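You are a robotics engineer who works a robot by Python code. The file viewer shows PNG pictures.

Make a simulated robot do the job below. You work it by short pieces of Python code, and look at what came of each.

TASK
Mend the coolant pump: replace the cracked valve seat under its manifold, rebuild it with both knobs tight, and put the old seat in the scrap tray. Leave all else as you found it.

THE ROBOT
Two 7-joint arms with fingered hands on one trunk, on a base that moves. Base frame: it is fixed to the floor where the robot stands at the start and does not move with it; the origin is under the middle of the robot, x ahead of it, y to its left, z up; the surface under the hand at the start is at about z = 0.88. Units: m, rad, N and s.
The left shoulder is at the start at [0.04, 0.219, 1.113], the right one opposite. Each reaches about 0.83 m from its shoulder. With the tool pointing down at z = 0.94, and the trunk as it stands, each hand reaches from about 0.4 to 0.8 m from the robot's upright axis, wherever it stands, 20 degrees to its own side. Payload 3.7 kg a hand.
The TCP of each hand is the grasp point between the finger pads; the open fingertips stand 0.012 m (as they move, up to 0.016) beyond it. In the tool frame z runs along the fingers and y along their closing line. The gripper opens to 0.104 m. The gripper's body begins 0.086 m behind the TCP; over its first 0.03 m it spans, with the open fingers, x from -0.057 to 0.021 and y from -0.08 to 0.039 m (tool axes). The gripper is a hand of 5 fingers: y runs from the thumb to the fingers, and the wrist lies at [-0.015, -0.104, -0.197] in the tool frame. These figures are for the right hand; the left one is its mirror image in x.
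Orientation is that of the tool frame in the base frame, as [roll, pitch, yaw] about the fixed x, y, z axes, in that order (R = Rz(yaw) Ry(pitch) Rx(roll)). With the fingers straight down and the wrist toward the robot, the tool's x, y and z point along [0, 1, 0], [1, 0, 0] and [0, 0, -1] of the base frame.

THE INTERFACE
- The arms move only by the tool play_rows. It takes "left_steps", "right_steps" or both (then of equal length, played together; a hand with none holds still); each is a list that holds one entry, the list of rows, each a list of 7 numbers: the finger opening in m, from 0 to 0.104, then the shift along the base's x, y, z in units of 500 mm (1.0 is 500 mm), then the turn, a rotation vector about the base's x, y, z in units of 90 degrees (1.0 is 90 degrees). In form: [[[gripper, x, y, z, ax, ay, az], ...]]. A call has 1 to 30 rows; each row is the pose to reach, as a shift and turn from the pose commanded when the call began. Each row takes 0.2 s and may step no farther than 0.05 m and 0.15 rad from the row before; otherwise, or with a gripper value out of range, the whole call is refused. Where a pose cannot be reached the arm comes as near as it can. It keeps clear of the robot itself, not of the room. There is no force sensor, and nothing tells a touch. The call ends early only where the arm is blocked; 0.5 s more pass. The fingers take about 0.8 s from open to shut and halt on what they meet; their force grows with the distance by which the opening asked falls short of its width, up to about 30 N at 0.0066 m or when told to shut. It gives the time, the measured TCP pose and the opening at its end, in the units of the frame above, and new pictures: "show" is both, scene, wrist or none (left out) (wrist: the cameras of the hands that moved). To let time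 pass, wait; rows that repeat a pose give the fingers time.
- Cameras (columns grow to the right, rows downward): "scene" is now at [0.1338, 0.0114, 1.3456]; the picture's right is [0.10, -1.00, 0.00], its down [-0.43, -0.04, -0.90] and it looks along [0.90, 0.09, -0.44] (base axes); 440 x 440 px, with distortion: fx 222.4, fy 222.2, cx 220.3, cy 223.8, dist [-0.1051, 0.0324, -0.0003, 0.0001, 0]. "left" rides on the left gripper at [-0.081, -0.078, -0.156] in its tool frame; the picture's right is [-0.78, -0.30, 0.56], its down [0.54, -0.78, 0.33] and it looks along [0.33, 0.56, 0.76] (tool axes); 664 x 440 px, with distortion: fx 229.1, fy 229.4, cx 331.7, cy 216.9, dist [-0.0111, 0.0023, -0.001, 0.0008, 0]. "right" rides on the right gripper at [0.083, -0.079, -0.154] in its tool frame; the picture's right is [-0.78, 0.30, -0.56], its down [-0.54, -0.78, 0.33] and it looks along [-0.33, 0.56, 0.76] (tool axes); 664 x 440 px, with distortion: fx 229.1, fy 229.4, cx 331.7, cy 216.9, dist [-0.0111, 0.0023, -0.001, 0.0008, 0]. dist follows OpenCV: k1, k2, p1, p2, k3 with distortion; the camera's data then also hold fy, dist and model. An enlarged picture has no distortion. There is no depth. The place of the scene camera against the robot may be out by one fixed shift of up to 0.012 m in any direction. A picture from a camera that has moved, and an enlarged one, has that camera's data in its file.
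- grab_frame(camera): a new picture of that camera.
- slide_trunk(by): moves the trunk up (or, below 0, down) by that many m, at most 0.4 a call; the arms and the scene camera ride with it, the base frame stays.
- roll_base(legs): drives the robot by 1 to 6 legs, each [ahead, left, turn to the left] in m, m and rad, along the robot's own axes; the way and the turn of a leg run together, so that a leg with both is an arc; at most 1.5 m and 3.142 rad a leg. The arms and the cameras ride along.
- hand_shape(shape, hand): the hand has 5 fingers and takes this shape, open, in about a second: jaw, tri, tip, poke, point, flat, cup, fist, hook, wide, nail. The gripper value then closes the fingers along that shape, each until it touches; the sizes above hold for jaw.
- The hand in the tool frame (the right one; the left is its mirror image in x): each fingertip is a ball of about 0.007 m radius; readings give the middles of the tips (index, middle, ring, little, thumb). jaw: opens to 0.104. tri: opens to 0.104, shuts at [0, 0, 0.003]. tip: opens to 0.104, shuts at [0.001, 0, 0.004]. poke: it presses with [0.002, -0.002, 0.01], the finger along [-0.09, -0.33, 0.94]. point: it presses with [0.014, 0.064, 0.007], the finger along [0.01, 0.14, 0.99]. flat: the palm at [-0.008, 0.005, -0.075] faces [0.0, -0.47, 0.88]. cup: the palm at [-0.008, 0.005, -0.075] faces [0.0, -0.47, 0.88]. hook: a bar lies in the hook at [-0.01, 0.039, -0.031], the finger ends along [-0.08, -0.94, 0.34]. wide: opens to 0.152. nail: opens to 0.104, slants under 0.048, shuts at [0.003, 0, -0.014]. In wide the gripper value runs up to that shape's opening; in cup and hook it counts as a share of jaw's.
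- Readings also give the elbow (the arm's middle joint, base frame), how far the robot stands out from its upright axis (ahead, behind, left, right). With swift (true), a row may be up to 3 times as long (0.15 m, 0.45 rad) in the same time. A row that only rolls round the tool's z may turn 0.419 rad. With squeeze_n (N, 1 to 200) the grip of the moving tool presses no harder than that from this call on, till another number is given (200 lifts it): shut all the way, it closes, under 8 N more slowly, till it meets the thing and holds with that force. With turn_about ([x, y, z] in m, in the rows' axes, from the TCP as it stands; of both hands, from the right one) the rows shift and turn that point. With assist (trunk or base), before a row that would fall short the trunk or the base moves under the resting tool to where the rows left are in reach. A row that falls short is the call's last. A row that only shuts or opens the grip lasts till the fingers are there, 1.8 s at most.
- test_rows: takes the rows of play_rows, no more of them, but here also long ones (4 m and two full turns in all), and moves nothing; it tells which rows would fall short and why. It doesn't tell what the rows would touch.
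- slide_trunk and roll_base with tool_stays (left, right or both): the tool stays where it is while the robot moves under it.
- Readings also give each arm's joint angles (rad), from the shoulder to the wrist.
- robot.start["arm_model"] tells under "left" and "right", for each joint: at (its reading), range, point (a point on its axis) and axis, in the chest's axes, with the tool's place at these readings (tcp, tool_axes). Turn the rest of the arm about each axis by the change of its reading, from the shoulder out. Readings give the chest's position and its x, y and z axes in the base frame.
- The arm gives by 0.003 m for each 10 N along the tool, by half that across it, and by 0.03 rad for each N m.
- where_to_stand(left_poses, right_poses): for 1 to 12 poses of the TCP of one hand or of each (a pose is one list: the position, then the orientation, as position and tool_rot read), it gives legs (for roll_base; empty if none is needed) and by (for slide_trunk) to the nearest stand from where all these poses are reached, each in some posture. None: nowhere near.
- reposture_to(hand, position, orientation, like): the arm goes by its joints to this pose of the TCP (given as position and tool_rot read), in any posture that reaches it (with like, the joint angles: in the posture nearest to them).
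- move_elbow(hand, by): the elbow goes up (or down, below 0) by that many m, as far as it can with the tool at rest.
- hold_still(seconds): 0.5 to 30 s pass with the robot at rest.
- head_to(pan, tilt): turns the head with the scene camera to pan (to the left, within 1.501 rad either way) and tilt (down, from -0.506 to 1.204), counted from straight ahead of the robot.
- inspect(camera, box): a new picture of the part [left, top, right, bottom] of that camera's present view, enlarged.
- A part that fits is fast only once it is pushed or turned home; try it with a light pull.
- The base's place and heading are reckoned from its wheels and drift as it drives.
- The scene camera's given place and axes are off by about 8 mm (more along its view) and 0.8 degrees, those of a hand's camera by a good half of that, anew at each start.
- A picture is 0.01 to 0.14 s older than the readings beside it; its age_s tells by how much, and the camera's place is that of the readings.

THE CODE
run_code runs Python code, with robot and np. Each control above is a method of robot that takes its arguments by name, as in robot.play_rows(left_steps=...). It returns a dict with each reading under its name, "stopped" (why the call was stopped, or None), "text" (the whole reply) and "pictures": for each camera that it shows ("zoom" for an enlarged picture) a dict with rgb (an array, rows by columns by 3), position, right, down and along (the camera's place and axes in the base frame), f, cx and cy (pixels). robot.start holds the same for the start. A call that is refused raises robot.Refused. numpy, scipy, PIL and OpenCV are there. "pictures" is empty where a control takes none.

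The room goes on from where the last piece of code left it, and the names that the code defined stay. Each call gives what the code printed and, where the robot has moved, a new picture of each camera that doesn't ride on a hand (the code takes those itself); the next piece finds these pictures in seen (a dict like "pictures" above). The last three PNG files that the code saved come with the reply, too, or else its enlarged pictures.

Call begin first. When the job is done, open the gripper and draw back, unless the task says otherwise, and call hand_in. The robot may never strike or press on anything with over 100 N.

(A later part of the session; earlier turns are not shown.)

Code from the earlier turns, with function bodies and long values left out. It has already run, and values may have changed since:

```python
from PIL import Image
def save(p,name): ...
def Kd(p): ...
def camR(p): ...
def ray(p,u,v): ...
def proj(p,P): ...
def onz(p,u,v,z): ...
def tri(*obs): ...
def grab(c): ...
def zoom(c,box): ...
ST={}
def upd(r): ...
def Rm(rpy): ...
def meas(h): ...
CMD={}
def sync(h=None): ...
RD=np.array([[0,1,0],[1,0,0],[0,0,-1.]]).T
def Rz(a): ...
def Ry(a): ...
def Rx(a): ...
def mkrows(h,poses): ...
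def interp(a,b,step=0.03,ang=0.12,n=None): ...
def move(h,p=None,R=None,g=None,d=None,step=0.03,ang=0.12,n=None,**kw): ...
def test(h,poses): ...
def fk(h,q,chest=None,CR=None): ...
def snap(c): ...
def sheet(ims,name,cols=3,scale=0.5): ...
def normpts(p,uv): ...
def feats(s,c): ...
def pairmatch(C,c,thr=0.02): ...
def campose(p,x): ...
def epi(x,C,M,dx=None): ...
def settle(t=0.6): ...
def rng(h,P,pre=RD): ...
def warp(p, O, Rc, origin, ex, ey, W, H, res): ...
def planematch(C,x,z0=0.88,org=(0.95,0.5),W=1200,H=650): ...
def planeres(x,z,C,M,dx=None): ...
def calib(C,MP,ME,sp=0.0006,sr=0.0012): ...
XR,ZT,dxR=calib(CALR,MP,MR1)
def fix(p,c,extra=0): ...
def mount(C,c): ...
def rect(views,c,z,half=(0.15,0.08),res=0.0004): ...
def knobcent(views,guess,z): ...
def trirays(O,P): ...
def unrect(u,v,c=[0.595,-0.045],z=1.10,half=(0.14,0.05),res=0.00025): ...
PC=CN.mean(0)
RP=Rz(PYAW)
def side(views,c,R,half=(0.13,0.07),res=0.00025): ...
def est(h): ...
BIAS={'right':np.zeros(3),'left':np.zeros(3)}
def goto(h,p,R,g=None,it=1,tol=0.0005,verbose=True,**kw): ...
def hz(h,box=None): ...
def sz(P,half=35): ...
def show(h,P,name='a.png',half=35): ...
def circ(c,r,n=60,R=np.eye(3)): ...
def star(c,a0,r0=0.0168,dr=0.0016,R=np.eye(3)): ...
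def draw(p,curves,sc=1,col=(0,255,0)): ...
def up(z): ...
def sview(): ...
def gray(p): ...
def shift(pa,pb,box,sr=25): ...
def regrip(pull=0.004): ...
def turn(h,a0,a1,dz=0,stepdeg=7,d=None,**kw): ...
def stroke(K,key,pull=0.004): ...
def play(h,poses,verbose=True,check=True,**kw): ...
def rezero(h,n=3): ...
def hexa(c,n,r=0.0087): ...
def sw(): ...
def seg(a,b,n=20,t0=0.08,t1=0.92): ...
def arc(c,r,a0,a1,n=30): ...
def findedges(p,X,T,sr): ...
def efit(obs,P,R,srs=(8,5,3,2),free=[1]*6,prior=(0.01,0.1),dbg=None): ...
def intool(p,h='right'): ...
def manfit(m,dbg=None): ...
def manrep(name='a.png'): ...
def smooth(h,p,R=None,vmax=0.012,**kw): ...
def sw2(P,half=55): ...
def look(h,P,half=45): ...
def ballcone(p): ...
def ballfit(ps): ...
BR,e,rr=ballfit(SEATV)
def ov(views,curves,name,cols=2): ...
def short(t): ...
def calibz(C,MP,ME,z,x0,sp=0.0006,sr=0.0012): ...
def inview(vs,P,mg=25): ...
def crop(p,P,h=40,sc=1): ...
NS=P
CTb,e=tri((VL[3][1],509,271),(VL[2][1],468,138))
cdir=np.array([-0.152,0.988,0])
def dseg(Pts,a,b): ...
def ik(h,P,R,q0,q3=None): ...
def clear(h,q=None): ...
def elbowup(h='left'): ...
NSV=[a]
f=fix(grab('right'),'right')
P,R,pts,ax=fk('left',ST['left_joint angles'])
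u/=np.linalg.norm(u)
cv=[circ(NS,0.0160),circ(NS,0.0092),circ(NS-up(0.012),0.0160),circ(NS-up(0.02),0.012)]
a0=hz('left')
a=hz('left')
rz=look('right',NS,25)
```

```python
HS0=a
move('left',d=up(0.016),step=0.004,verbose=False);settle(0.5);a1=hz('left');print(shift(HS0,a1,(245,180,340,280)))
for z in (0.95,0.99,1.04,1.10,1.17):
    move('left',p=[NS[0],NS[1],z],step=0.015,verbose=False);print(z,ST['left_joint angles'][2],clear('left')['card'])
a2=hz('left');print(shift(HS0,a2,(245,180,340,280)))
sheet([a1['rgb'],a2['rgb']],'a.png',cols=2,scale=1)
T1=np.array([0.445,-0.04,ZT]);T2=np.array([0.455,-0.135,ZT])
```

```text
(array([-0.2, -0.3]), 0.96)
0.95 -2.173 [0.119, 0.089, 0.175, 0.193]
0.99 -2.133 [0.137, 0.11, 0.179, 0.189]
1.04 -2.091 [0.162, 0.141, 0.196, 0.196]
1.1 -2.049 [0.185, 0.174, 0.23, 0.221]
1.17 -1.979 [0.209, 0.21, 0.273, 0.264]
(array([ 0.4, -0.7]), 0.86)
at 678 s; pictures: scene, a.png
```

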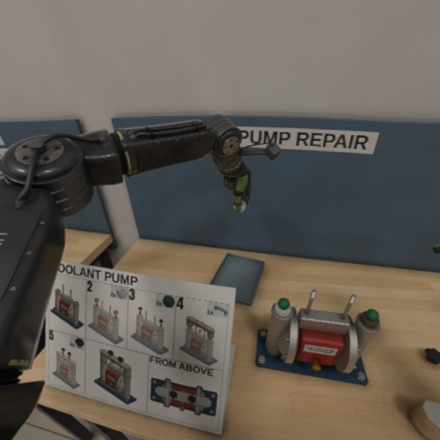

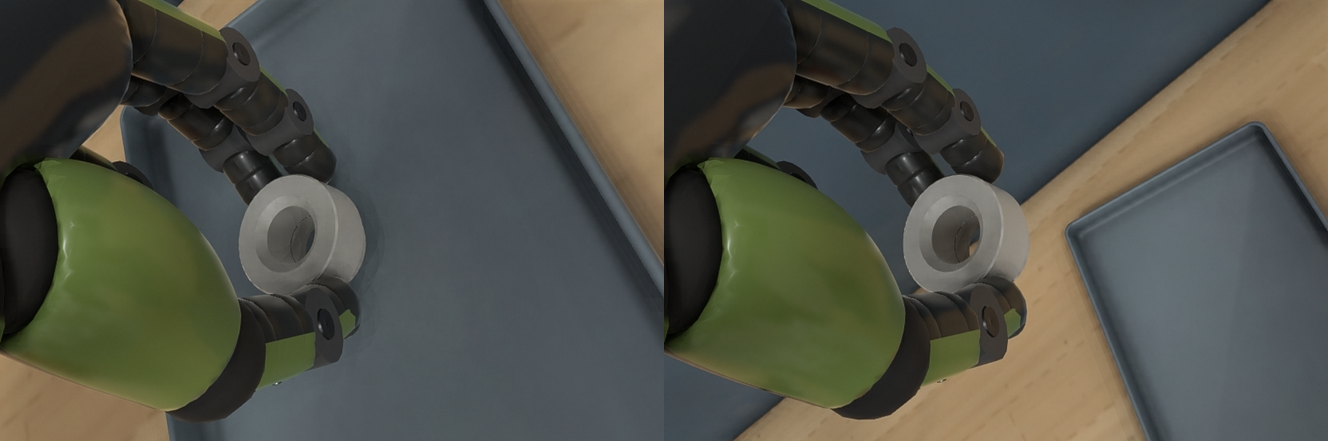

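```python
smooth('right',[0.62,-0.36,1.2],RD,vmax=0.035,verbose=False)
r=upd(robot.head_to(pan=0.0,tilt=0.85))
smooth('left',[0.76,0.19,1.24],RD,vmax=0.03,verbose=False)
smooth('left',[0.60,0.06,1.24],Rz(-30)@RD,vmax=0.03,verbose=False);print(clear('left'))
smooth('left',[0.48,-0.03,1.20],Rz(-45)@RD,vmax=0.03);print(clear('left'),ST['left_joint angles'],ST['left_elbow'])
q0=np.array(ST['left_joint angles'])
for a_ in(-30,-45,-60):
  for q3 in(-2.3,-1.9,-1.5,-1.1):
    q,e=ik('left',T1+up(0.02),Rz(a_)@RD,q0,q3);print(a_,q3,round(e,3),np.round(q,2),fk('left',q)[2][3],clear('left',q))
```

```text
{'card': [0.263, 0.277, 0.194, 0.247], 'pump': [0.45, 0.355, 0.229, 0.299]}
left at [ 0.4784 -0.0297  1.1991] err [-0.0016  0.0003 -0.0009] rerr [-0.0054  0.0031 -0.0014] gap 0.0241 t 687.8
{'card': [0.275, 0.281, 0.198, 0.245], 'pump': [0.447, 0.338, 0.204, 0.285]} [2.335, 0.412, -1.703, 2.084, 1.747, -0.986, 0.979] [0.3949, 0.3505, 1.4277]
-30 -2.3 0.0 [ 1.87 -0.1  -2.3   2.22  0.6  -1.07  2.23] [0.483  0.1912 1.3068] {'card': [0.161, 0.109, 0.123, 0.129], 'pump': [0.289, 0.191, 0.093, 0.155]}
-30 -1.9 0.0 [ 1.35  0.21 -1.9   2.22  0.52 -1.43  1.65] [0.4841 0.2865 1.1516] {'card': [0.017, 0.006, 0.123, 0.129], 'pump': [0.259, 0.17, 0.093, 0.155]}
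-30 -1.5 0.0 [ 0.87  0.27 -1.5   2.22  0.32 -1.64  1.19] [0.4177 0.3048 1.0273] {'card': [0.01, 0.008, 0.123, 0.129], 'pump': [0.282, 0.183, 0.093, 0.155]}
-30 -1.1 0.0 [ 0.39  0.14 -1.1   2.22  0.03 -1.73  0.66] [0.3064 0.2643 0.9361] {'card': [0.061, 0.047, 0.123, 0.129], 'pump': [0.341, 0.201, 0.093, 0.155]}
-45 -2.3 0.0 [ 1.83  0.03 -2.3   2.22  0.48 -0.91  1.96] [0.4891 0.2316 1.296 ] {'card': [0.149, 0.092, 0.111, 0.113], 'pump': [0.302, 0.177, 0.086, 0.143]}
-45 -1.9 0.0 [ 1.37  0.3  -1.9   2.22  0.53 -1.2   1.38] [0.48   0.3141 1.1584] {'card': [0.02, 0.004, 0.111, 0.113], 'pump': [0.287, 0.168, 0.086, 0.143]}
-45 -1.5 0.0 [ 0.93  0.35 -1.5   2.22  0.45 -1.42  0.97] [0.4227 0.3303 1.0443] {'card': [0.012, 0.009, 0.111, 0.113], 'pump': [0.301, 0.174, 0.086, 0.143]}
-45 -1.1 0.0 [ 0.48  0.23 -1.1   2.22  0.28 -1.59  0.52] [0.3304 0.2947 0.9525] {'card': [0.045, 0.028, 0.111, 0.113], 'pump': [0.339, 0.183, 0.086, 0.143]}
-60 -2.3 0.0 [ 1.82  0.12 -2.3   2.19  0.45 -0.7   1.67] [0.4893 0.2618 1.291 ] {'card': [0.143, 0.078, 0.097, 0.099], 'pump': [0.319, 0.159, 0.08, 0.13]}
-60 -1.9 0.0 [ 1.4   0.36 -1.9   2.19  0.63 -0.97  1.08] [0.4761 0.3341 1.1673] {'card': [0.026, 0.011, 0.097, 0.099], 'pump': [0.309, 0.156, 0.08, 0.13]}
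-60 -1.5 0.0 [ 0.98  0.42 -1.5   2.19  0.62 -1.22  0.7 ] [0.4272 0.3485 1.0613] {'card': [0.014, 0.009, 0.097, 0.099], 'pump': [0.316, 0.158, 0.08, 0.13]}
-60 -1.1 0.0 [ 0.56  0.31 -1.1   2.19  0.52 -1.46  0.32] [0.3505 0.317  0.9706] {'card': [0.035, 0.018, 0.097, 0.099], 'pump': [0.338, 0.16, 0.08, 0.13]}
at 688 s; pictures: scene
```

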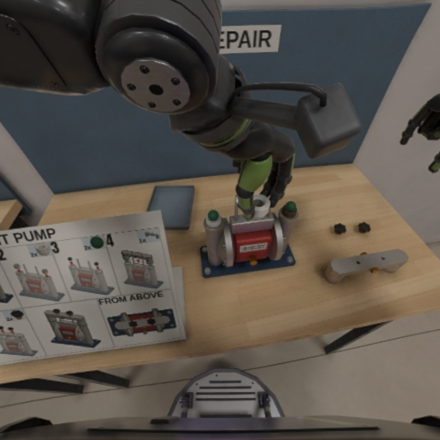

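```python
for T in ([0.445,-0.04],[0.45,-0.10],[0.46,-0.16]):
 for a_ in(0,-15,-30):
  o=[]
  for q3 in(-2.5,-2.3,-2.15,-2.0):
    q,e=ik('left',np.array([*T,0.90]),Rz(a_)@RD,q0,q3);c=clear('left',q);o.append((round(e,2),round(q[1],2),round(q[3],2),min(c['card'][:2])))
  print(T,a_,[tuple(map(float,x)) for x in o])
```

```text
[0.445, -0.04] 0 [(0.08, -0.4, 2.13, 0.173), (0.0, -0.4, 2.12, 0.174), (0.0, -0.18, 2.12, 0.1), (0.0, -0.05, 2.12, 0.04)]
[0.445, -0.04] -15 [(0.05, -0.4, 2.19, 0.167), (0.0, -0.25, 2.18, 0.137), (0.0, -0.06, 2.18, 0.083), (0.0, 0.06, 2.18, 0.032)]
[0.445, -0.04] -30 [(0.01, -0.4, 2.22, 0.148), (0.0, -0.1, 2.22, 0.109), (0.0, 0.06, 2.22, 0.071), (0.0, 0.16, 2.22, 0.028)]
[0.45, -0.1] 0 [(0.13, -0.4, 1.94, 0.163), (0.05, -0.4, 1.93, 0.159), (0.0, -0.38, 1.91, 0.145), (0.0, -0.24, 1.91, 0.066)]
[0.45, -0.1] -15 [(0.1, -0.4, 2.01, 0.169), (0.02, -0.4, 1.99, 0.169), (0.0, -0.27, 1.99, 0.119), (0.0, -0.14, 1.99, 0.055)]
[0.45, -0.1] -30 [(0.07, -0.4, 2.04, 0.168), (0.0, -0.35, 2.04, 0.157), (0.0, -0.16, 2.04, 0.097), (0.0, -0.04, 2.04, 0.047)]
[0.46, -0.16] 0 [(0.21, -0.4, 1.74, 0.134), (0.13, -0.4, 1.72, 0.121), (0.07, -0.4, 1.69, 0.109), (0.0, -0.4, 1.66, 0.095)]
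[0.46, -0.16] -15 [(0.16, -0.4, 1.8, 0.151), (0.08, -0.4, 1.78, 0.144), (0.02, -0.4, 1.76, 0.137), (0.0, -0.31, 1.76, 0.079)]
[0.46, -0.16] -30 [(0.12, -0.4, 1.84, 0.16), (0.04, -0.4, 1.82, 0.159), (0.0, -0.34, 1.81, 0.132), (0.0, -0.22, 1.81, 0.068)]
at 688 s; pictures: none, as the robot has not moved
```

```python
def cmin(h='left'): return min(clear(h)['card'][:2])
def careful(h,p,R=None,step=0.02,lim=0.125,abort=0.085,verbose=True):
    c=CMD[h];path=interp(c,(np.array(p,float),c[1] if R is None else R,c[2]),step,0.1)
    for w in path:
        if cmin(h)<lim+0.03:
            upd(robot.move_elbow(hand=h,by=0.04))
        if cmin(h)<abort: raise RuntimeError('too near card %s'%clear(h))
        play(h,[w],verbose=False)
        if verbose: print(np.round(w[0],3),ST[h+'_joint angles'][1:4],ST[h+'_elbow'],clear(h)['card'],min(clear(h)['pump']))
smooth('left',[T1[0],T1[1],1.17],Rz(-20)@RD,vmax=0.02)
r=upd(robot.move_elbow(hand='left',by=0.1));print(ST['left_joint angles'],ST['left_elbow'])
careful('left',T1+up(0.13),step=0.025)
```

```text
left at [ 0.4456 -0.0418  1.1692] err [ 0.0006 -0.0018 -0.0008] rerr [0.0037 0.0014 0.0023] gap 0.0241 t 689.7
[2.922, 0.042, -2.094, 2.175, 2.011, -0.637, 1.492] [0.2585, 0.2352, 1.5308]
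[ 0.445 -0.04   1.147] [-0.005, -2.107, 2.213] [0.2655, 0.2202, 1.5299] [0.32, 0.29, 0.196, 0.249] 0.197
[ 0.445 -0.04   1.124] [-0.04, -2.117, 2.243] [0.2795, 0.211, 1.5238] [0.32, 0.276, 0.187, 0.236] 0.185
[ 0.445 -0.04   1.101] [-0.07, -2.124, 2.262] [0.2972, 0.1994, 1.5172] [0.32, 0.261, 0.178, 0.223] 0.173
[ 0.445 -0.04   1.078] [-0.094, -2.128, 2.286] [0.325, 0.192, 1.5049] [0.32, 0.246, 0.169, 0.211] 0.164
[ 0.445 -0.04   1.056] [-0.106, -2.122, 2.304] [0.3537, 0.1878, 1.4864] [0.317, 0.235, 0.16, 0.2] 0.16
[ 0.445 -0.04   1.033] [-0.113, -2.129, 2.307] [0.3816, 0.1874, 1.4633] [0.302, 0.223, 0.152, 0.19] 0.151
[ 0.445 -0.04   1.01 ] [-0.124, -2.138, 2.304] [0.4077, 0.1841, 1.4401] [0.283, 0.21, 0.148, 0.181] 0.142
at 696 s; pictures: scene
```

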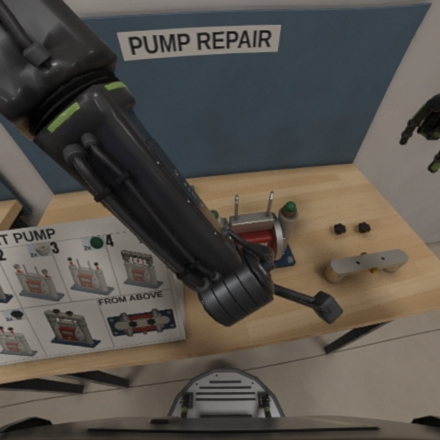

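```python
careful('left',T1+up(0.035),step=0.017)
settle(0.5);print(est('left')[0]-T1)
a=hz('left');rz=look('right',T1+up(0.02),40);sheet([a['rgb'],rz['rgb']],'a.png',cols=2,scale=1)
```

```text
[ 0.445 -0.04   0.994] [-0.122, -2.136, 2.297] [0.4249, 0.1856, 1.4159] [0.264, 0.198, 0.146, 0.176] 0.134
[ 0.445 -0.04   0.978] [-0.122, -2.143, 2.288] [0.4445, 0.1851, 1.3916] [0.242, 0.182, 0.143, 0.17] 0.125
[ 0.445 -0.04   0.962] [-0.099, -2.138, 2.276] [0.4598, 0.1924, 1.3646] [0.216, 0.163, 0.141, 0.165] 0.117
[ 0.445 -0.04   0.946] [-0.089, -2.145, 2.265] [0.474, 0.1952, 1.3373] [0.192, 0.145, 0.138, 0.16] 0.111
[ 0.445 -0.04   0.931] [-0.171, -2.229, 2.248] [0.4606, 0.1721, 1.3469] [0.205, 0.151, 0.136, 0.154] 0.106
[ 0.445 -0.04   0.915] [-0.291, -2.332, 2.225] [0.4444, 0.1343, 1.3646] [0.225, 0.162, 0.131, 0.146] 0.1
[ 0.0018 -0.0001  0.0345]
at 703 s; pictures: scene, a.png
```

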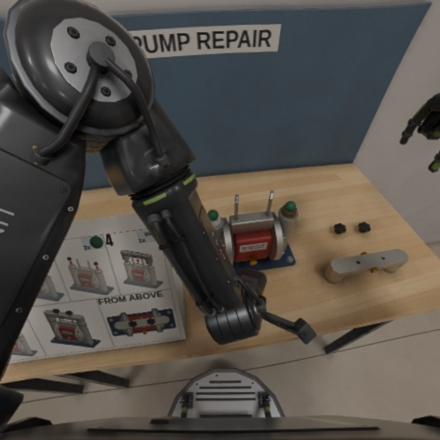

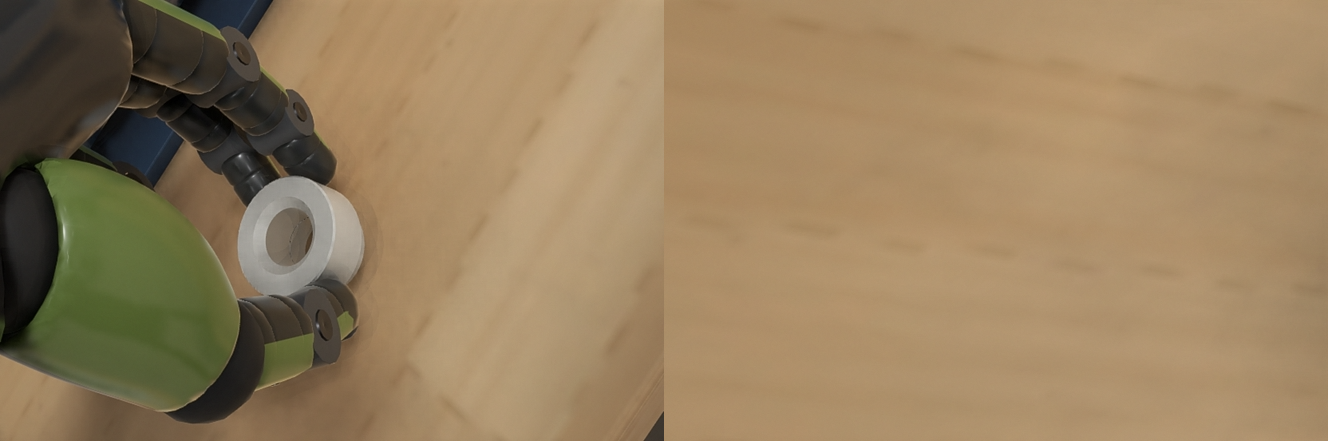

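```python
def touchdown(h,base,zs,box,thr=0.0016):
    ref=hz(h)
    for z in zs:
        move(h,p=base+up(z)-BIAS[h],step=0.004,verbose=False);settle(0.5)
        e=est(h)[0]-base;a=hz(h);s=shift(ref,a,box)
        print(z,e*1e3,s,round(cmin(h),3))
        if e[2]-z>thr or np.linalg.norm(s[0])>3: break
    return a
BIAS['left']=np.array([0.001,0,-0.0004])
a=touchdown('left',T1,(0.025,0.021,0.019,0.0175,0.016,0.015,0.014),(245,180,340,280))
save(a,'a.png')
```

```text
0.025 [-1.1086 -0.4479 24.2688] (array([1.6, 0.1]), 0.98) 0.142
0.021 [-1.1052  0.0561 19.7383] (array([1.6, 0.2]), 0.98) 0.135
0.019 [-0.5705  0.433  18.5706] (array([ 0.5, -0.3]), 0.98) 0.129
0.0175 [-0.5448 -0.7785 18.5938] (array([-1. , -0.6]), 0.98) 0.124
0.016 [-0.7233  0.0828 17.9474] (array([-2.4, -0.8]), 0.97) 0.119
at 710 s; pictures: scene, a.png
```

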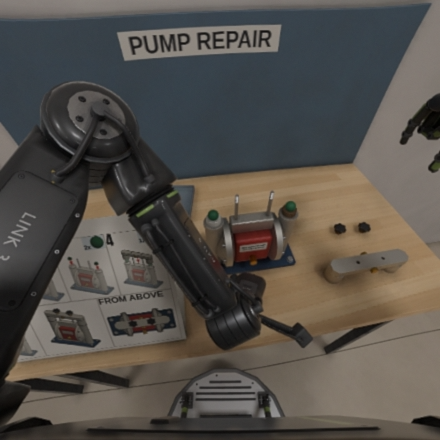

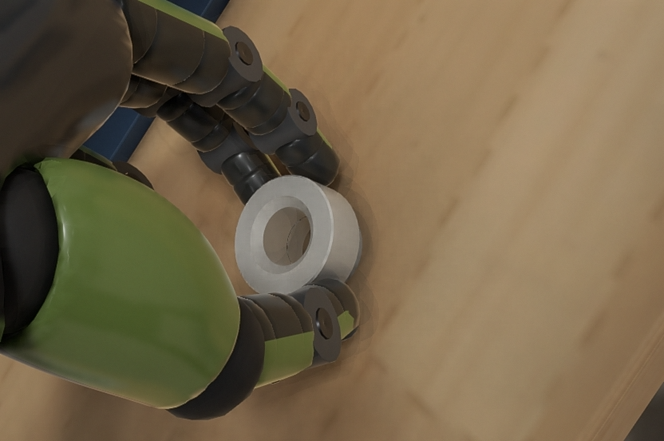

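```python
p,R,_=CMD['left'];p=p+up(0.001)
play('left',[(p,R,g) for g in (0.028,0.034,0.042,0.056)]);settle(0.5);print(clear('left'))
a=hz('left');save(a,'a.png')
careful('left',T1+up(0.06),step=0.015,lim=0.10,verbose=False);print(clear('left'))
careful('left',T1+up(0.30),step=0.03,lim=0.10,verbose=False);print(clear('left'))
smooth('left',[0.50,0.10,1.28],Rz(-20)@RD,vmax=0.03,verbose=False);print(clear('left'))
smooth('left',[0.58,0.33,1.32],Rz(-20)@RD,vmax=0.03);print(clear('left'),ST['left_joint angles'])
```

```text
left at [ 0.4451 -0.0389  0.8957] err [ 0.0011  0.0011 -0.0014] rerr [ 0.0044  0.0033 -0.0007] gap 0.0546 t 711.7
{'card': [0.153, 0.111, 0.13, 0.141], 'pump': [0.273, 0.195, 0.098, 0.162]}
{'card': [0.197, 0.146, 0.136, 0.156], 'pump': [0.318, 0.223, 0.107, 0.181]}
{'card': [0.274, 0.296, 0.212, 0.272], 'pump': [0.436, 0.357, 0.22, 0.303]}
{'card': [0.269, 0.283, 0.222, 0.3], 'pump': [0.455, 0.436, 0.301, 0.379]}
left at [0.5794 0.3298 1.3179] err [-0.0006 -0.0002 -0.0021] rerr [ 0.0031  0.0027 -0.0017] gap 0.055 t 726.8
{'card': [0.245, 0.245, 0.267, 0.327], 'pump': [0.456, 0.559, 0.452, 0.478]} [2.271, 1.098, -1.485, 1.642, 1.798, -1.618, 0.283]
at 727 s; pictures: scene, a.png
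```

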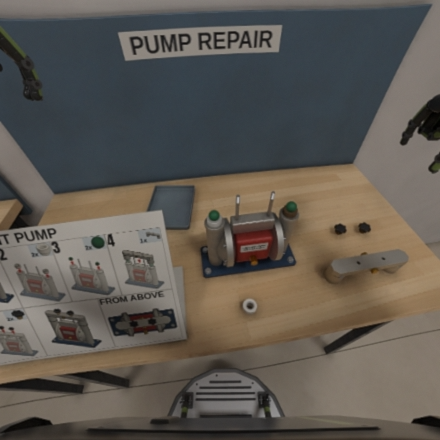

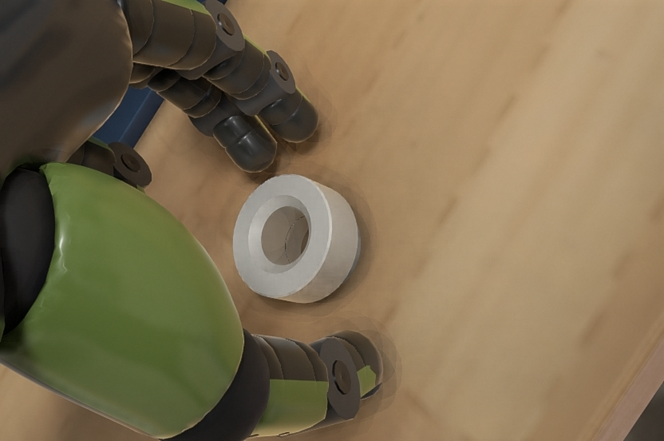

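```python
upd(robot.hand_shape(shape='tri',hand='right'));CMD['right'][2]=0.104
smooth('right',[0.56,-0.16,1.19],Rz(20)@RD,vmax=0.035,verbose=False)
move('right',g=0.05,verbose=False)
for T in (T1,T2):
    print(T,[(a,short(test('right',[(T+up(0.28),Rz(a)@RD,0.05),(T+up(0.015),Rz(a)@RD,0.05)]))) for a in (-60,-45,-30,30,40,50,60,70)])
q0=np.array(ST['right_joint angles']);print(q0)
for T in (T1,T2):
  for a_ in(-45,50,60):
    for q3 in(-2.3,-2.0,-1.7):
      q,e=ik('right',T+up(0.02),Rz(a_)@RD,q0,q3);print(a_,q3,round(e,3),np.round(q,2),fk('right',q)[2][3],clear('right',q)['pump'],min(clear('right',q)['card']))
```

```text
[ 0.445  -0.04    0.8797] [(-60, 'ok'), (-45, 'ok'), (-30, 'ok'), (30, '2:joint 4 at its end (1 is at '), (40, '2:joint 4 at its end (1 is at '), (50, '2:joint 4 at its end (1 is at '), (60, 'ok'), (70, 'ok')]
[ 0.455  -0.135   0.8797] [(-60, 'ok'), (-45, 'ok'), (-30, '2:joint 4 at its end (1 is at '), (30, '2:joint 4 at its end (1 is at '), (40, '2:joint 4 at its end (1 is at '), (50, '2:joint 4 at its end (1 is at '), (60, 'ok'), (70, '2:joint 6, 7 at its end (1 is ')]
[ 2.302  1.031 -1.812  2.142 -1.503  1.236 -2.335]
-45 -2.3 0.0 [ 1.89 -0.14 -2.3   2.2  -1.8   1.41 -0.03] [ 0.4807 -0.1375  1.3112] [0.235, 0.188, 0.117, 0.112] 0.051
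-45 -2.0 0.0 [ 1.48  0.13 -2.    2.2  -2.05  1.91 -0.21] [ 0.4957 -0.2206  1.1887] [0.18, 0.151, 0.117, 0.112] 0.051
-45 -1.7 0.101 [ 1.34  0.23 -1.86  2.2  -2.14  2.01 -0.35] [ 0.4851 -0.2489  1.149 ] [0.172, 0.146, 0.112, 0.103] 0.054
50 -2.3 0.0 [ 1.69  0.66 -2.3   2.42 -2.77  0.83 -1.72] [ 0.4411 -0.3789  1.2432] [0.331, 0.193, 0.106, 0.151] 0.183
50 -2.0 0.0 [ 1.42  0.79 -2.    2.42 -2.65  0.94 -2.03] [ 0.4132 -0.4098  1.1813] [0.335, 0.193, 0.106, 0.151] 0.183
50 -1.7 0.0 [ 1.14  0.85 -1.7   2.42 -2.59  1.04 -2.25] [ 0.3848 -0.4214  1.1289] [0.343, 0.193, 0.106, 0.151] 0.183
60 -2.3 0.0 [ 1.71  0.7  -2.3   2.38 -2.68  0.66 -1.97] [ 0.4336 -0.3888  1.2468] [0.342, 0.181, 0.102, 0.14] 0.183
60 -2.0 0.0 [ 1.44  0.82 -2.    2.38 -2.52  0.79 -2.28] [ 0.4075 -0.4171  1.1879] [0.346, 0.181, 0.102, 0.14] 0.183
60 -1.7 0.0 [ 1.17  0.88 -1.7   2.38 -2.44  0.91 -2.49] [ 0.3818 -0.4277  1.1377] [0.351, 0.181, 0.102, 0.14] 0.183
-45 -2.3 0.0 [ 1.73  0.34 -2.3   2.39 -2.14  1.65 -0.2 ] [ 0.4832 -0.2891  1.2588] [0.269, 0.197, 0.118, 0.104] 0.142
-45 -2.0 0.0 [ 1.42  0.53 -2.    2.39 -2.3   1.93 -0.42] [ 0.4598 -0.3407  1.1734] [0.258, 0.191, 0.118, 0.104] 0.142
-45 -1.7 0.102 [ 1.22  0.64 -1.78  2.39 -2.41  2.01 -0.62] [ 0.4301 -0.3695  1.1287] [0.278, 0.196, 0.114, 0.102] 0.15
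50 -2.3 0.0 [ 1.69  1.13 -2.3   2.42 -2.56  0.62 -2.29] [ 0.3308 -0.4777  1.2291] [0.42, 0.208, 0.103, 0.169] 0.278
50 -2.0 0.0 [ 1.43  1.2  -2.    2.42 -2.46  0.69 -2.46] [ 0.3113 -0.486   1.1977] [0.423, 0.208, 0.103, 0.169] 0.278
50 -1.7 0.0 [ 1.16  1.23 -1.7   2.42 -2.4   0.76 -2.58] [ 0.2959 -0.4889  1.172 ] [0.425, 0.208, 0.103, 0.169] 0.278
60 -2.3 0.0 [ 1.71  1.14 -2.3   2.36 -2.3   0.51 -2.66] [ 0.3291 -0.4785  1.2327] [0.421, 0.196, 0.099, 0.164] 0.278
60 -2.0 0.0 [ 1.45  1.2  -2.    2.36 -2.21  0.61 -2.81] [ 0.3109 -0.4865  1.2015] [0.424, 0.196, 0.099, 0.164] 0.278
60 -1.7 0.0 [ 1.19  1.23 -1.7   2.36 -2.16  0.69 -2.91] [ 0.2965 -0.4894  1.1758] [0.425, 0.196, 0.099, 0.164] 0.278
at 732 s; pictures: scene
```

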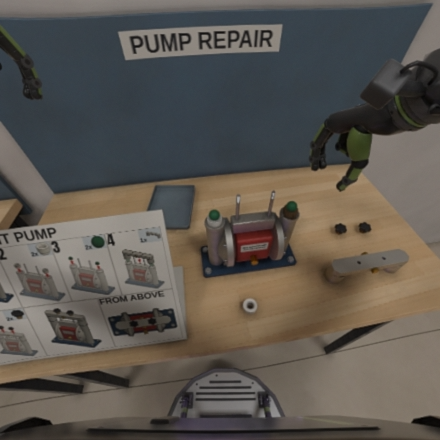

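```python
R60=Rz(60)@RD
smooth('right',T1+up(0.29),R60,vmax=0.03,verbose=False);print(ST['right_joint angles'])
smooth('right',T1+up(0.10),R60,vmax=0.025);settle(0.5);print(ST['right_joint angles'],clear('right'))
v1=look('right',T1+up(0.02),30)
smooth('right',T1+up(0.06),R60,vmax=0.02);settle(0.5);print(ST['right_joint angles'],clear('right'))
v2=look('right',T1+up(0.02),30)
SH=0.0222
def seatmodel(p,c):
    # visible rims of the flange: top outer rim and the near half of the lower rim
    d=p['position']-c;az=np.degrees(np.arctan2(d[1],d[0]))
    return np.vstack([arc([0,0,-0.0005],0.0164,az+100,az+260,40),arc([0,0,-0.0122],0.0164,az-70,az+70,30),arc([0,0,-0.0022],0.0079,az+110,az+250,20)])
def seatfit(vs,c,free=[1,1,0,0,0,0],dbg=None,srs=(14,8,4,2)):
    return efit([(v,seatmodel(v,c)) for v in vs],c,np.eye(3),srs=srs,free=free,dbg=dbg)
for v in(v1,v2): print(seatfit([v],T1+up(SH))[::2])
P,R,q=seatfit([v1,v2],T1+up(SH),[1,1,1,0,0,0],dbg='a.png');print(P,q)
```

```text
[2.229, 0.873, -1.662, 2.354, -1.281, 0.988, -2.628]
right at [ 0.4447 -0.0369  0.9798] err [-0.0003  0.0031  0.0001] rerr [ 0.0029  0.0018 -0.005 ] gap 0.0487 t 737.7
[1.751, 0.831, -1.977, 2.487, -2.21, 0.817, -2.281] {'card': [0.463, 0.289, 0.187, 0.243], 'pump': [0.376, 0.214, 0.128, 0.183]}
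right at [ 0.4455 -0.0404  0.9406] err [ 0.0005 -0.0004  0.0009] rerr [ 0.0029  0.0018 -0.005 ] gap 0.0487 t 739.2
[1.616, 0.826, -2.012, 2.445, -2.377, 0.801, -2.262] {'card': [0.463, 0.28, 0.184, 0.232], 'pump': [0.36, 0.202, 0.112, 0.164]}
(array([ 0.4445, -0.0381,  0.9019]), (0.19, 64, 90))
(array([ 0.446 , -0.0383,  0.9019]), (0.15, 64, 90))
[ 0.4415 -0.0393  0.9091] (0.58, 89, 180)
at 740 s; pictures: scene, a.png
```

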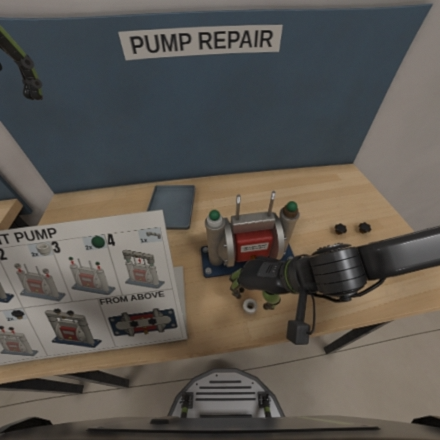

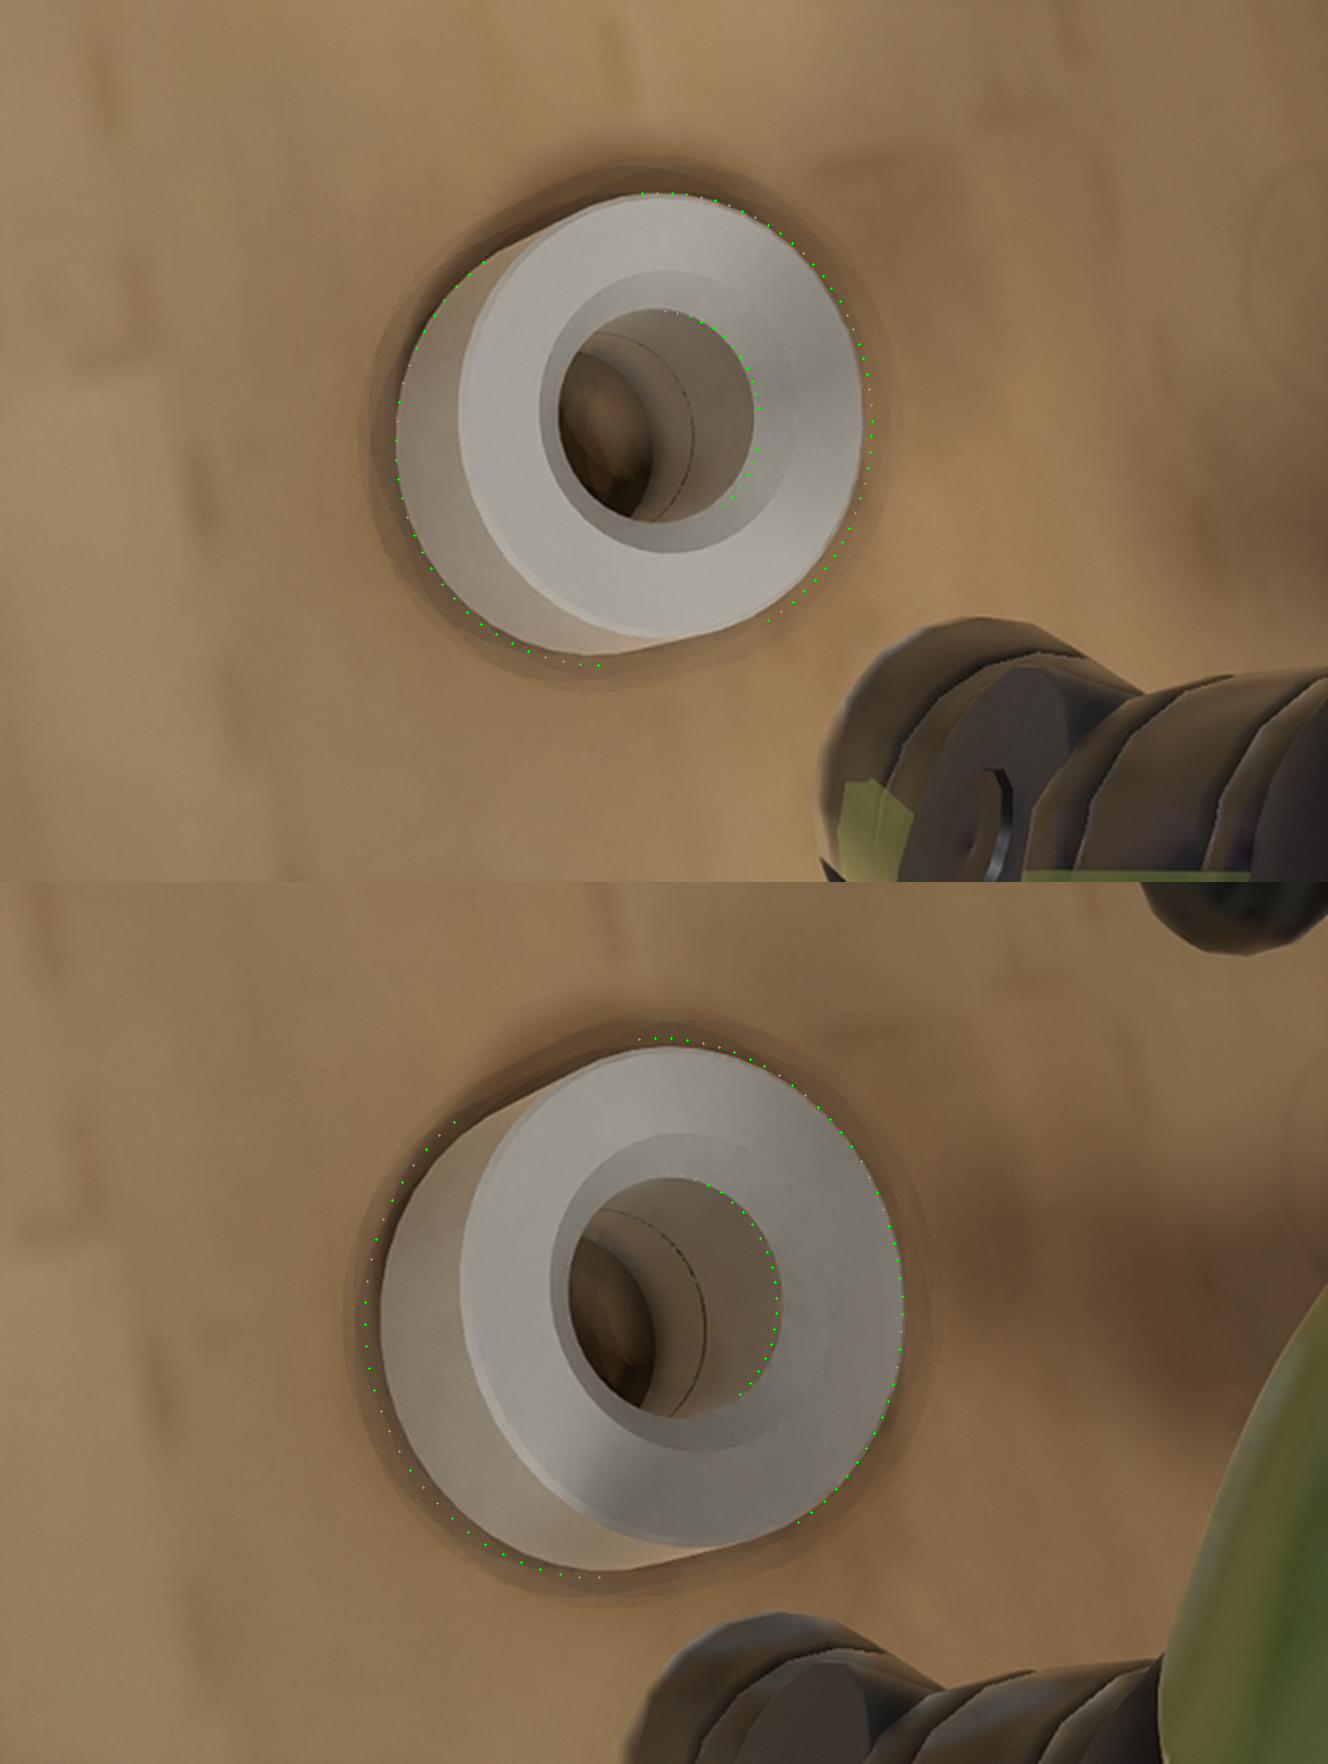

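```python
S1p=np.array([0.4453,-0.0382,ZT+SH])
smooth('right',T1+up(0.29),R60,vmax=0.03,verbose=False)
RCOL=Rz(20)@RD
smooth('right',[BR[0],BR[1],1.16],RCOL,vmax=0.03,verbose=False)
move('right',g=0.046,verbose=False)
goto('right',BR+up(0.04),RCOL,it=1,step=0.015)
v=look('right',BR,30);c=ballcone(v);print('ball from this view',c[0]+c[1]*(BR[2]-c[0][2])/c[1][2],BR)
goto('right',BR+up(0.0048),RCOL,it=1,step=0.008)
a,b=show('right',BR,half=30)
c=ballcone(intool(a));print('ball in tool',c[0]+c[1]*0.012/np.sin(c[2]),ST['right_fingertips'])
```

```text
right goto err [-0.7453 -0.468   0.7242] rot [ 2.6979 -3.6709 -1.4316] bias [ 0.5358 -0.0989  1.1883] gap 0.0451
ball from this view [ 0.6057 -0.1312  1.0675] [ 0.6067 -0.1313  1.0675]
right goto err [-1.0867  0.5424  1.3419] rot [ 1.7827 -2.1697 -1.435 ] bias [0.0279 1.2368 0.6807] gap 0.0451
ball in tool [-0.0014  0.0022  0.0074] [[0.0076, 0.0295, 0.0041], [-0.0089, 0.03, 0.0044], [-0.0253, -0.0077, -0.0547], [-0.0375, -0.0072, -0.0615], [-0.0001, -0.0307, 0.0029]]
at 752 s; pictures: scene, a.png
```

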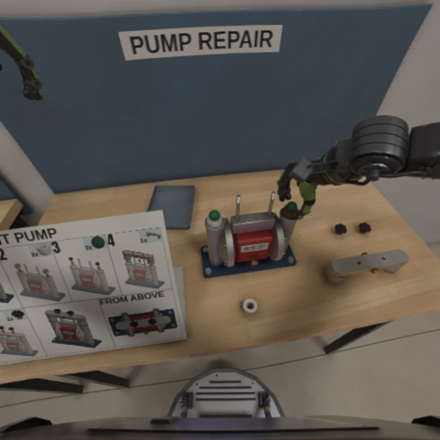

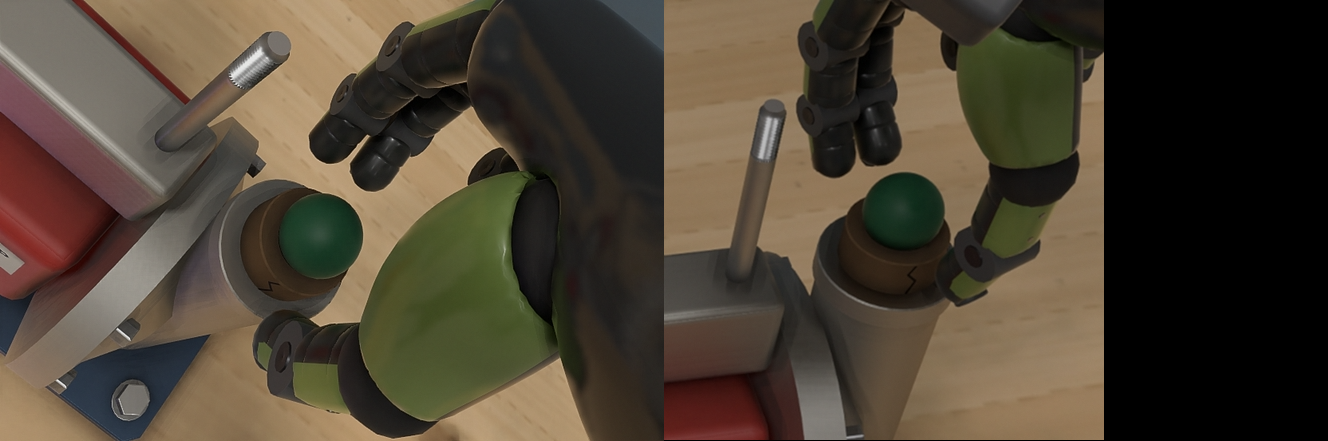

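```python
def ballin(h='right',z=None):
    a=hz(h);c=ballcone(intool(a,h))
    return (c[0]+c[1]*0.01195/np.sin(c[2]))*1e3,a
move('right',d=[0.0011,-0.0004,-0.0016],g=0.034,verbose=False);settle(0.5);print(ballin()[0],(est('right')[0]-BR)*1e3)
move('right',g=0.0,squeeze_n=5);settle(0.6)
bi,a0=ballin();print(bi,ST['right_fingertips'])
move('right',d=up(0.008),step=0.002,verbose=False);settle(0.5)
bi,a1=ballin();print(bi)
sheet([a0['rgb'],a1['rgb'],sz(BR,25)['rgb']],'a.png',cols=2,scale=1)
```

```text
[-0.3232  1.0579  4.7606] [-0.0722 -0.6065  2.9162]
right at [ 0.6065 -0.1322  1.0703] err [-0.0013  0.0008  0.0003] rerr [ 0.0022 -0.003  -0.0009] gap 0.0203 t 753.9
[0.6027 0.9513 3.5154] [[0.0097, 0.0173, 0.0042], [-0.0092, 0.0168, 0.0038], [-0.025, -0.0066, -0.0622], [-0.0364, -0.0074, -0.0673], [0.0002, -0.0172, 0.0023]]
[1.2587 0.4802 2.5576]
at 756 s; pictures: scene, a.png
```

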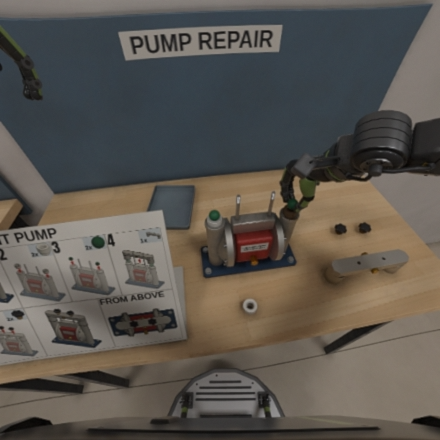

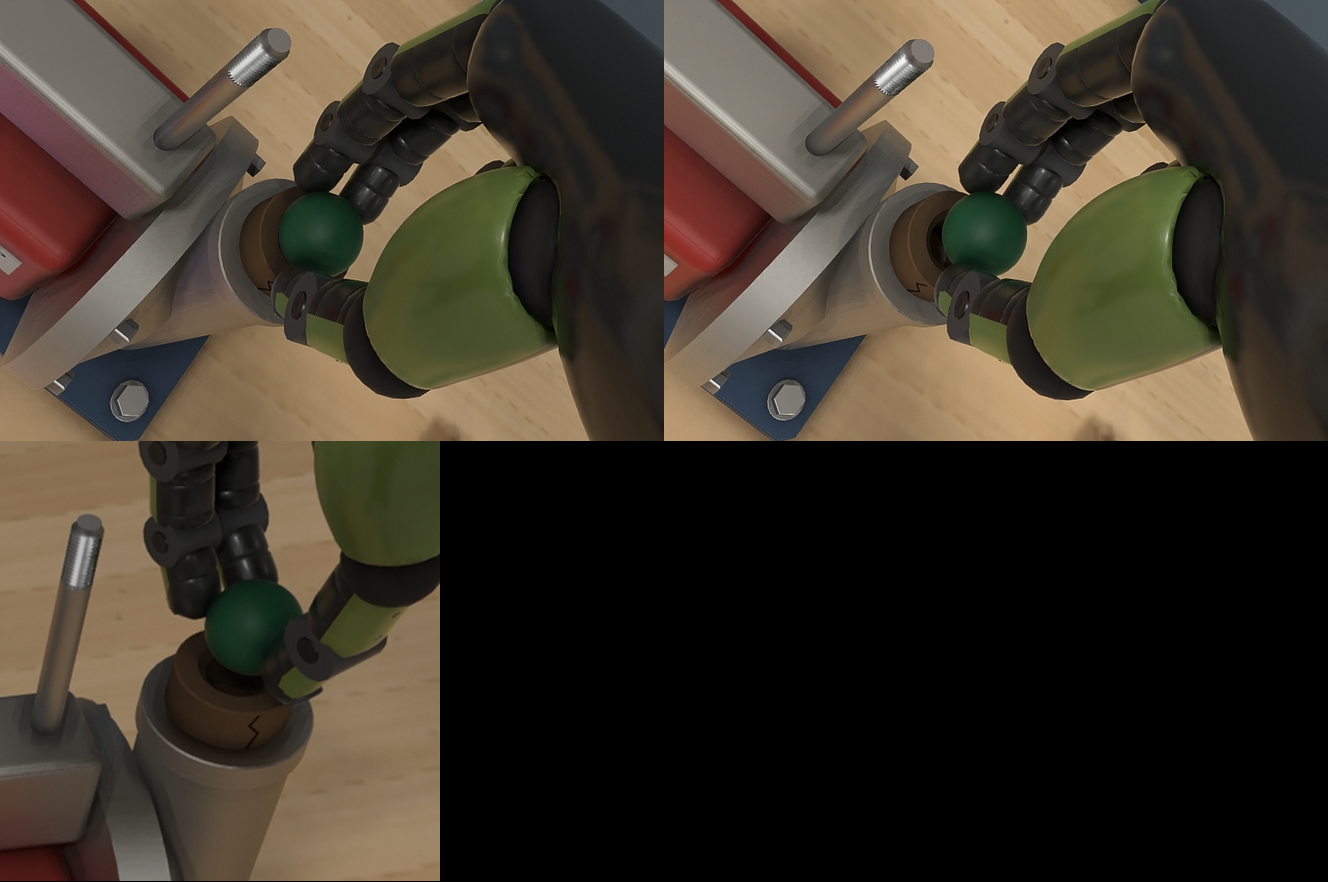

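```python
smooth('right',[BR[0],BR[1],1.16],vmax=0.015,verbose=False);settle(0.5)
v=look('right',BR-up(0.008),30);OLDV=[v];print(ballin()[0])
smooth('right',[S1p[0],S1p[1],1.17],R60,vmax=0.02,verbose=False);print(ballin()[0])
smooth('right',S1p+up(0.045),R60,vmax=0.02,verbose=False)
goto('right',S1p+up(0.04),R60,it=1)
bi,a=ballin();print(bi)
sheet([v['rgb'],draw(a,[circ(S1p,0.0164),circ(S1p,0.0102)])],'a.png',cols=2,scale=1)
```

```text
[0.0074 1.3469 4.4666]
[-0.3477  2.0469  5.1661]
right goto err [-0.2908  0.1596  0.6333] rot [ 4.8486  1.8107 -3.1986] bias [-0.2103  1.5879  1.0998] gap 0.02
[-1.2617  3.053   7.252 ]
at 768 s; pictures: scene, a.png
```

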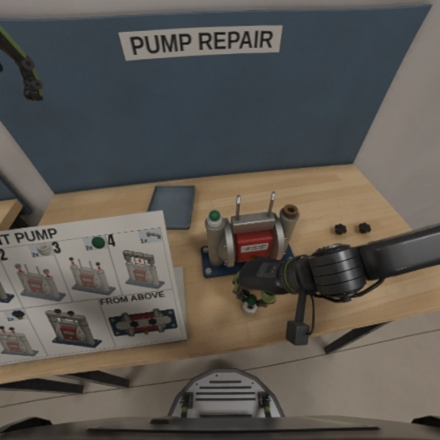

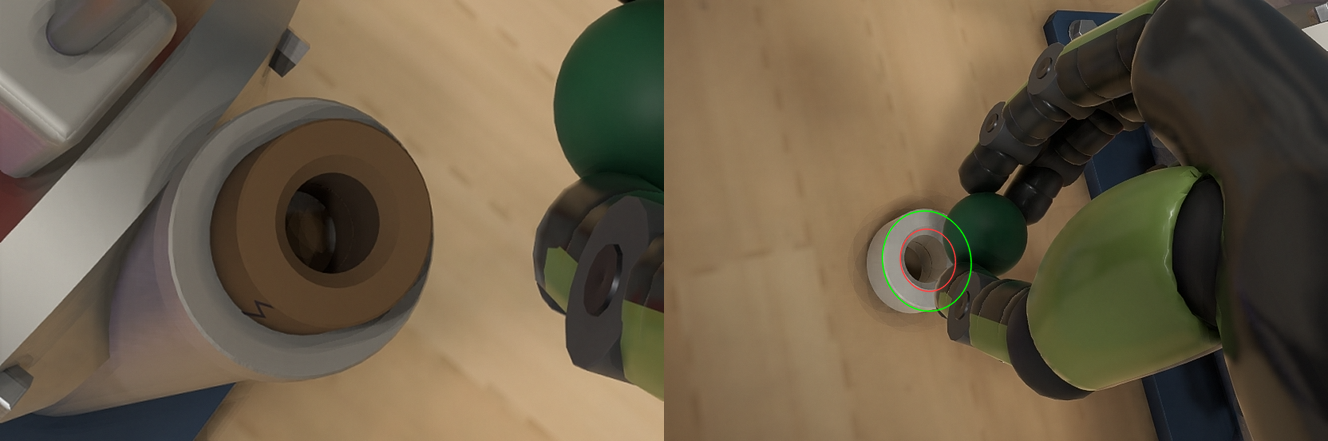

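```python
def putball(S,R,off=np.array([0.0005,0.0008,0.0033])):
    T=S+up(0.0072)-R@off
    goto('right',T+up(0.006),R,it=1,step=0.008)
    move('right',p=T+up(0.002)-BIAS['right'],verbose=False,step=0.002);settle(0.5);e=est('right')[0]-T;print(e*1e3)
    move('right',d=-e*np.array([0.5,0.5,1.0])+up(-0.0002),verbose=False,n=2);settle(0.5);print((est('right')[0]-T)*1e3)
    bi,a=ballin();print(bi);return a
a0=putball(S1p,R60)
sheet([draw(a0,[circ(S1p,0.0164),circ(S1p-up(0.012),0.0164)]),sz(S1p,25)['rgb']],'a.png',cols=2,scale=1)
```

```text
right goto err [-0.0754  0.1023 -0.7364] rot [ 4.1932  0.9033 -3.5855] bias [-1.77    1.0915  1.012 ] gap 0.02
[-0.7024 -0.2001  2.6584]
[ 0.1865 -0.3403  1.6114]
[-2.6566  4.6678 10.1241]
at 773 s; pictures: scene, a.png
```

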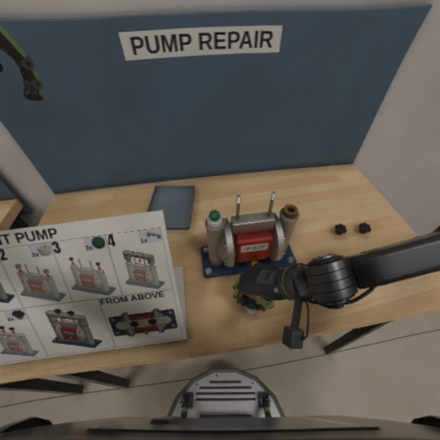

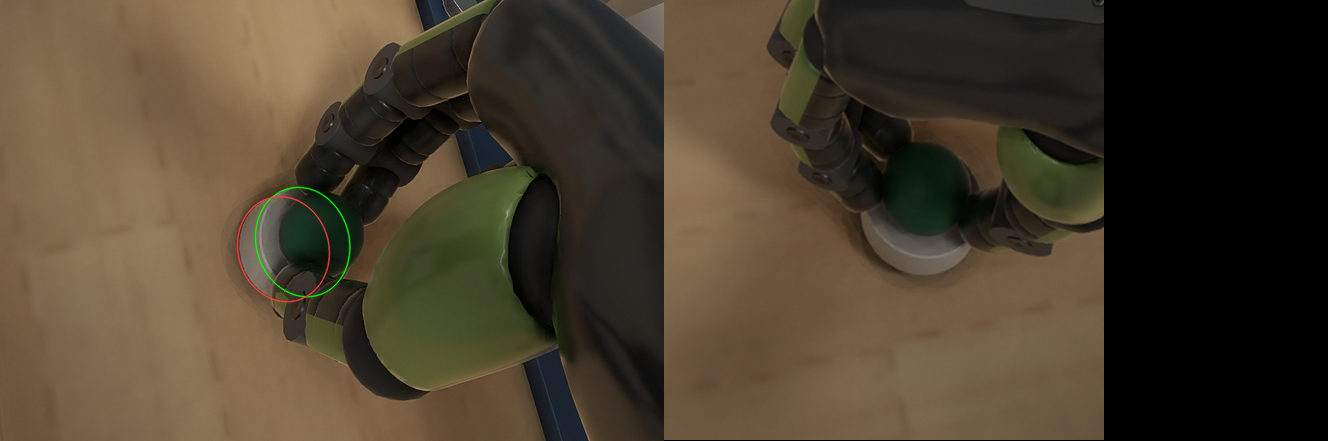

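```python
p,R,_=CMD['right'];p=p+up(0.001)
play('right',[(p,R,g) for g in (0.0,0.021,0.025,0.029,0.035,0.046)]);settle(1.0)
bi,a=ballin()
move('right',d=up(0.03),step=0.01,verbose=False);settle(0.5)
v=look('right',S1p,30);c=ballcone(v);B1=c[0]+c[1]*(S1p[2]+0.008-c[0][2])/c[1][2];print(B1)
sheet([a['rgb'],v['rgb']],'a.png',cols=2,scale=1)
```

```text
right at [ 0.4473 -0.0399  0.9128] err [-0.0002  0.0002  0.0012] rerr [ 0.0047  0.003  -0.003 ] gap 0.0445 t 774.8
[ 0.4463 -0.0398  0.9099]
at 777 s; pictures: scene, a.png
```

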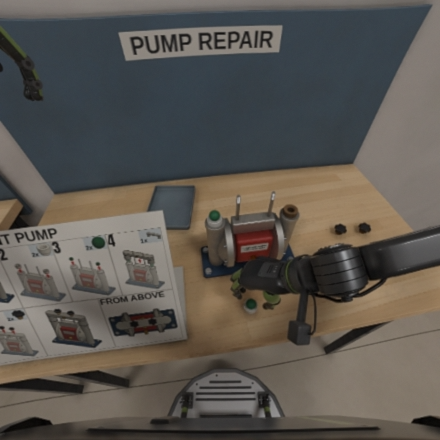

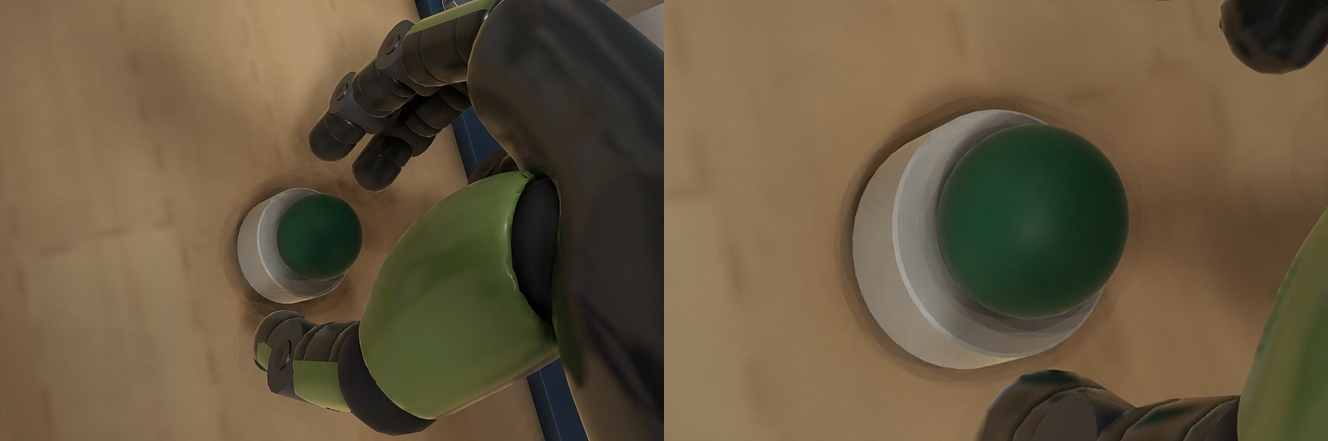

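```python
smooth('right',[S1p[0],S1p[1],1.17],R60,vmax=0.03,verbose=False)
OS=np.array([BR[0],BR[1],1.060])
for p,R in [([0.60,-0.135,1.15],Rz(-60)),([0.65,-0.22,1.13],Rz(-10)@Rx(20)),([0.62,-0.16,1.14],Rz(35)@Ry(-20)),([0.607,-0.131,1.11],Rz(20))]:
    if p[2]<1.12: move('right',p=[p[0],p[1],1.15],R=R@RD,verbose=False)
    move('right',p=p,R=R@RD,step=0.03,verbose=False);settle(0.6)
    OLDV.append(look('right',OS-up(0.005),32))
P,R,q=seatfit(OLDV,OS,[1,1,1,0,0,0],srs=(10,6,4,3));print(P,(P-PC)@RP,q);OS=P
for v in OLDV: print(seatfit([v],OS,srs=(8,4,2))[::2])
ov(OLDV[1:],[circ(OS,0.0164),circ(OS-up(0.0122),0.0164),circ(OS-up(0.0122),0.0222)],'a.png')
```

```text
[ 0.607  -0.1311  1.0573] [-0.0005 -0.0873 -0.0446] (0.81, 169, 450)
(array([ 0.6075, -0.1322,  1.0573]), (0.37, 39, 90))
(array([ 0.6071, -0.131 ,  1.0573]), (0.48, 68, 90))
(array([ 0.6082, -0.1305,  1.0573]), (0.5, 63, 90))
(array([ 0.6069, -0.131 ,  1.0573]), (0.37, 64, 90))
(array([ 0.607 , -0.1313,  1.0573]), (0.48, 71, 90))
at 793 s; pictures: scene, a.png
```

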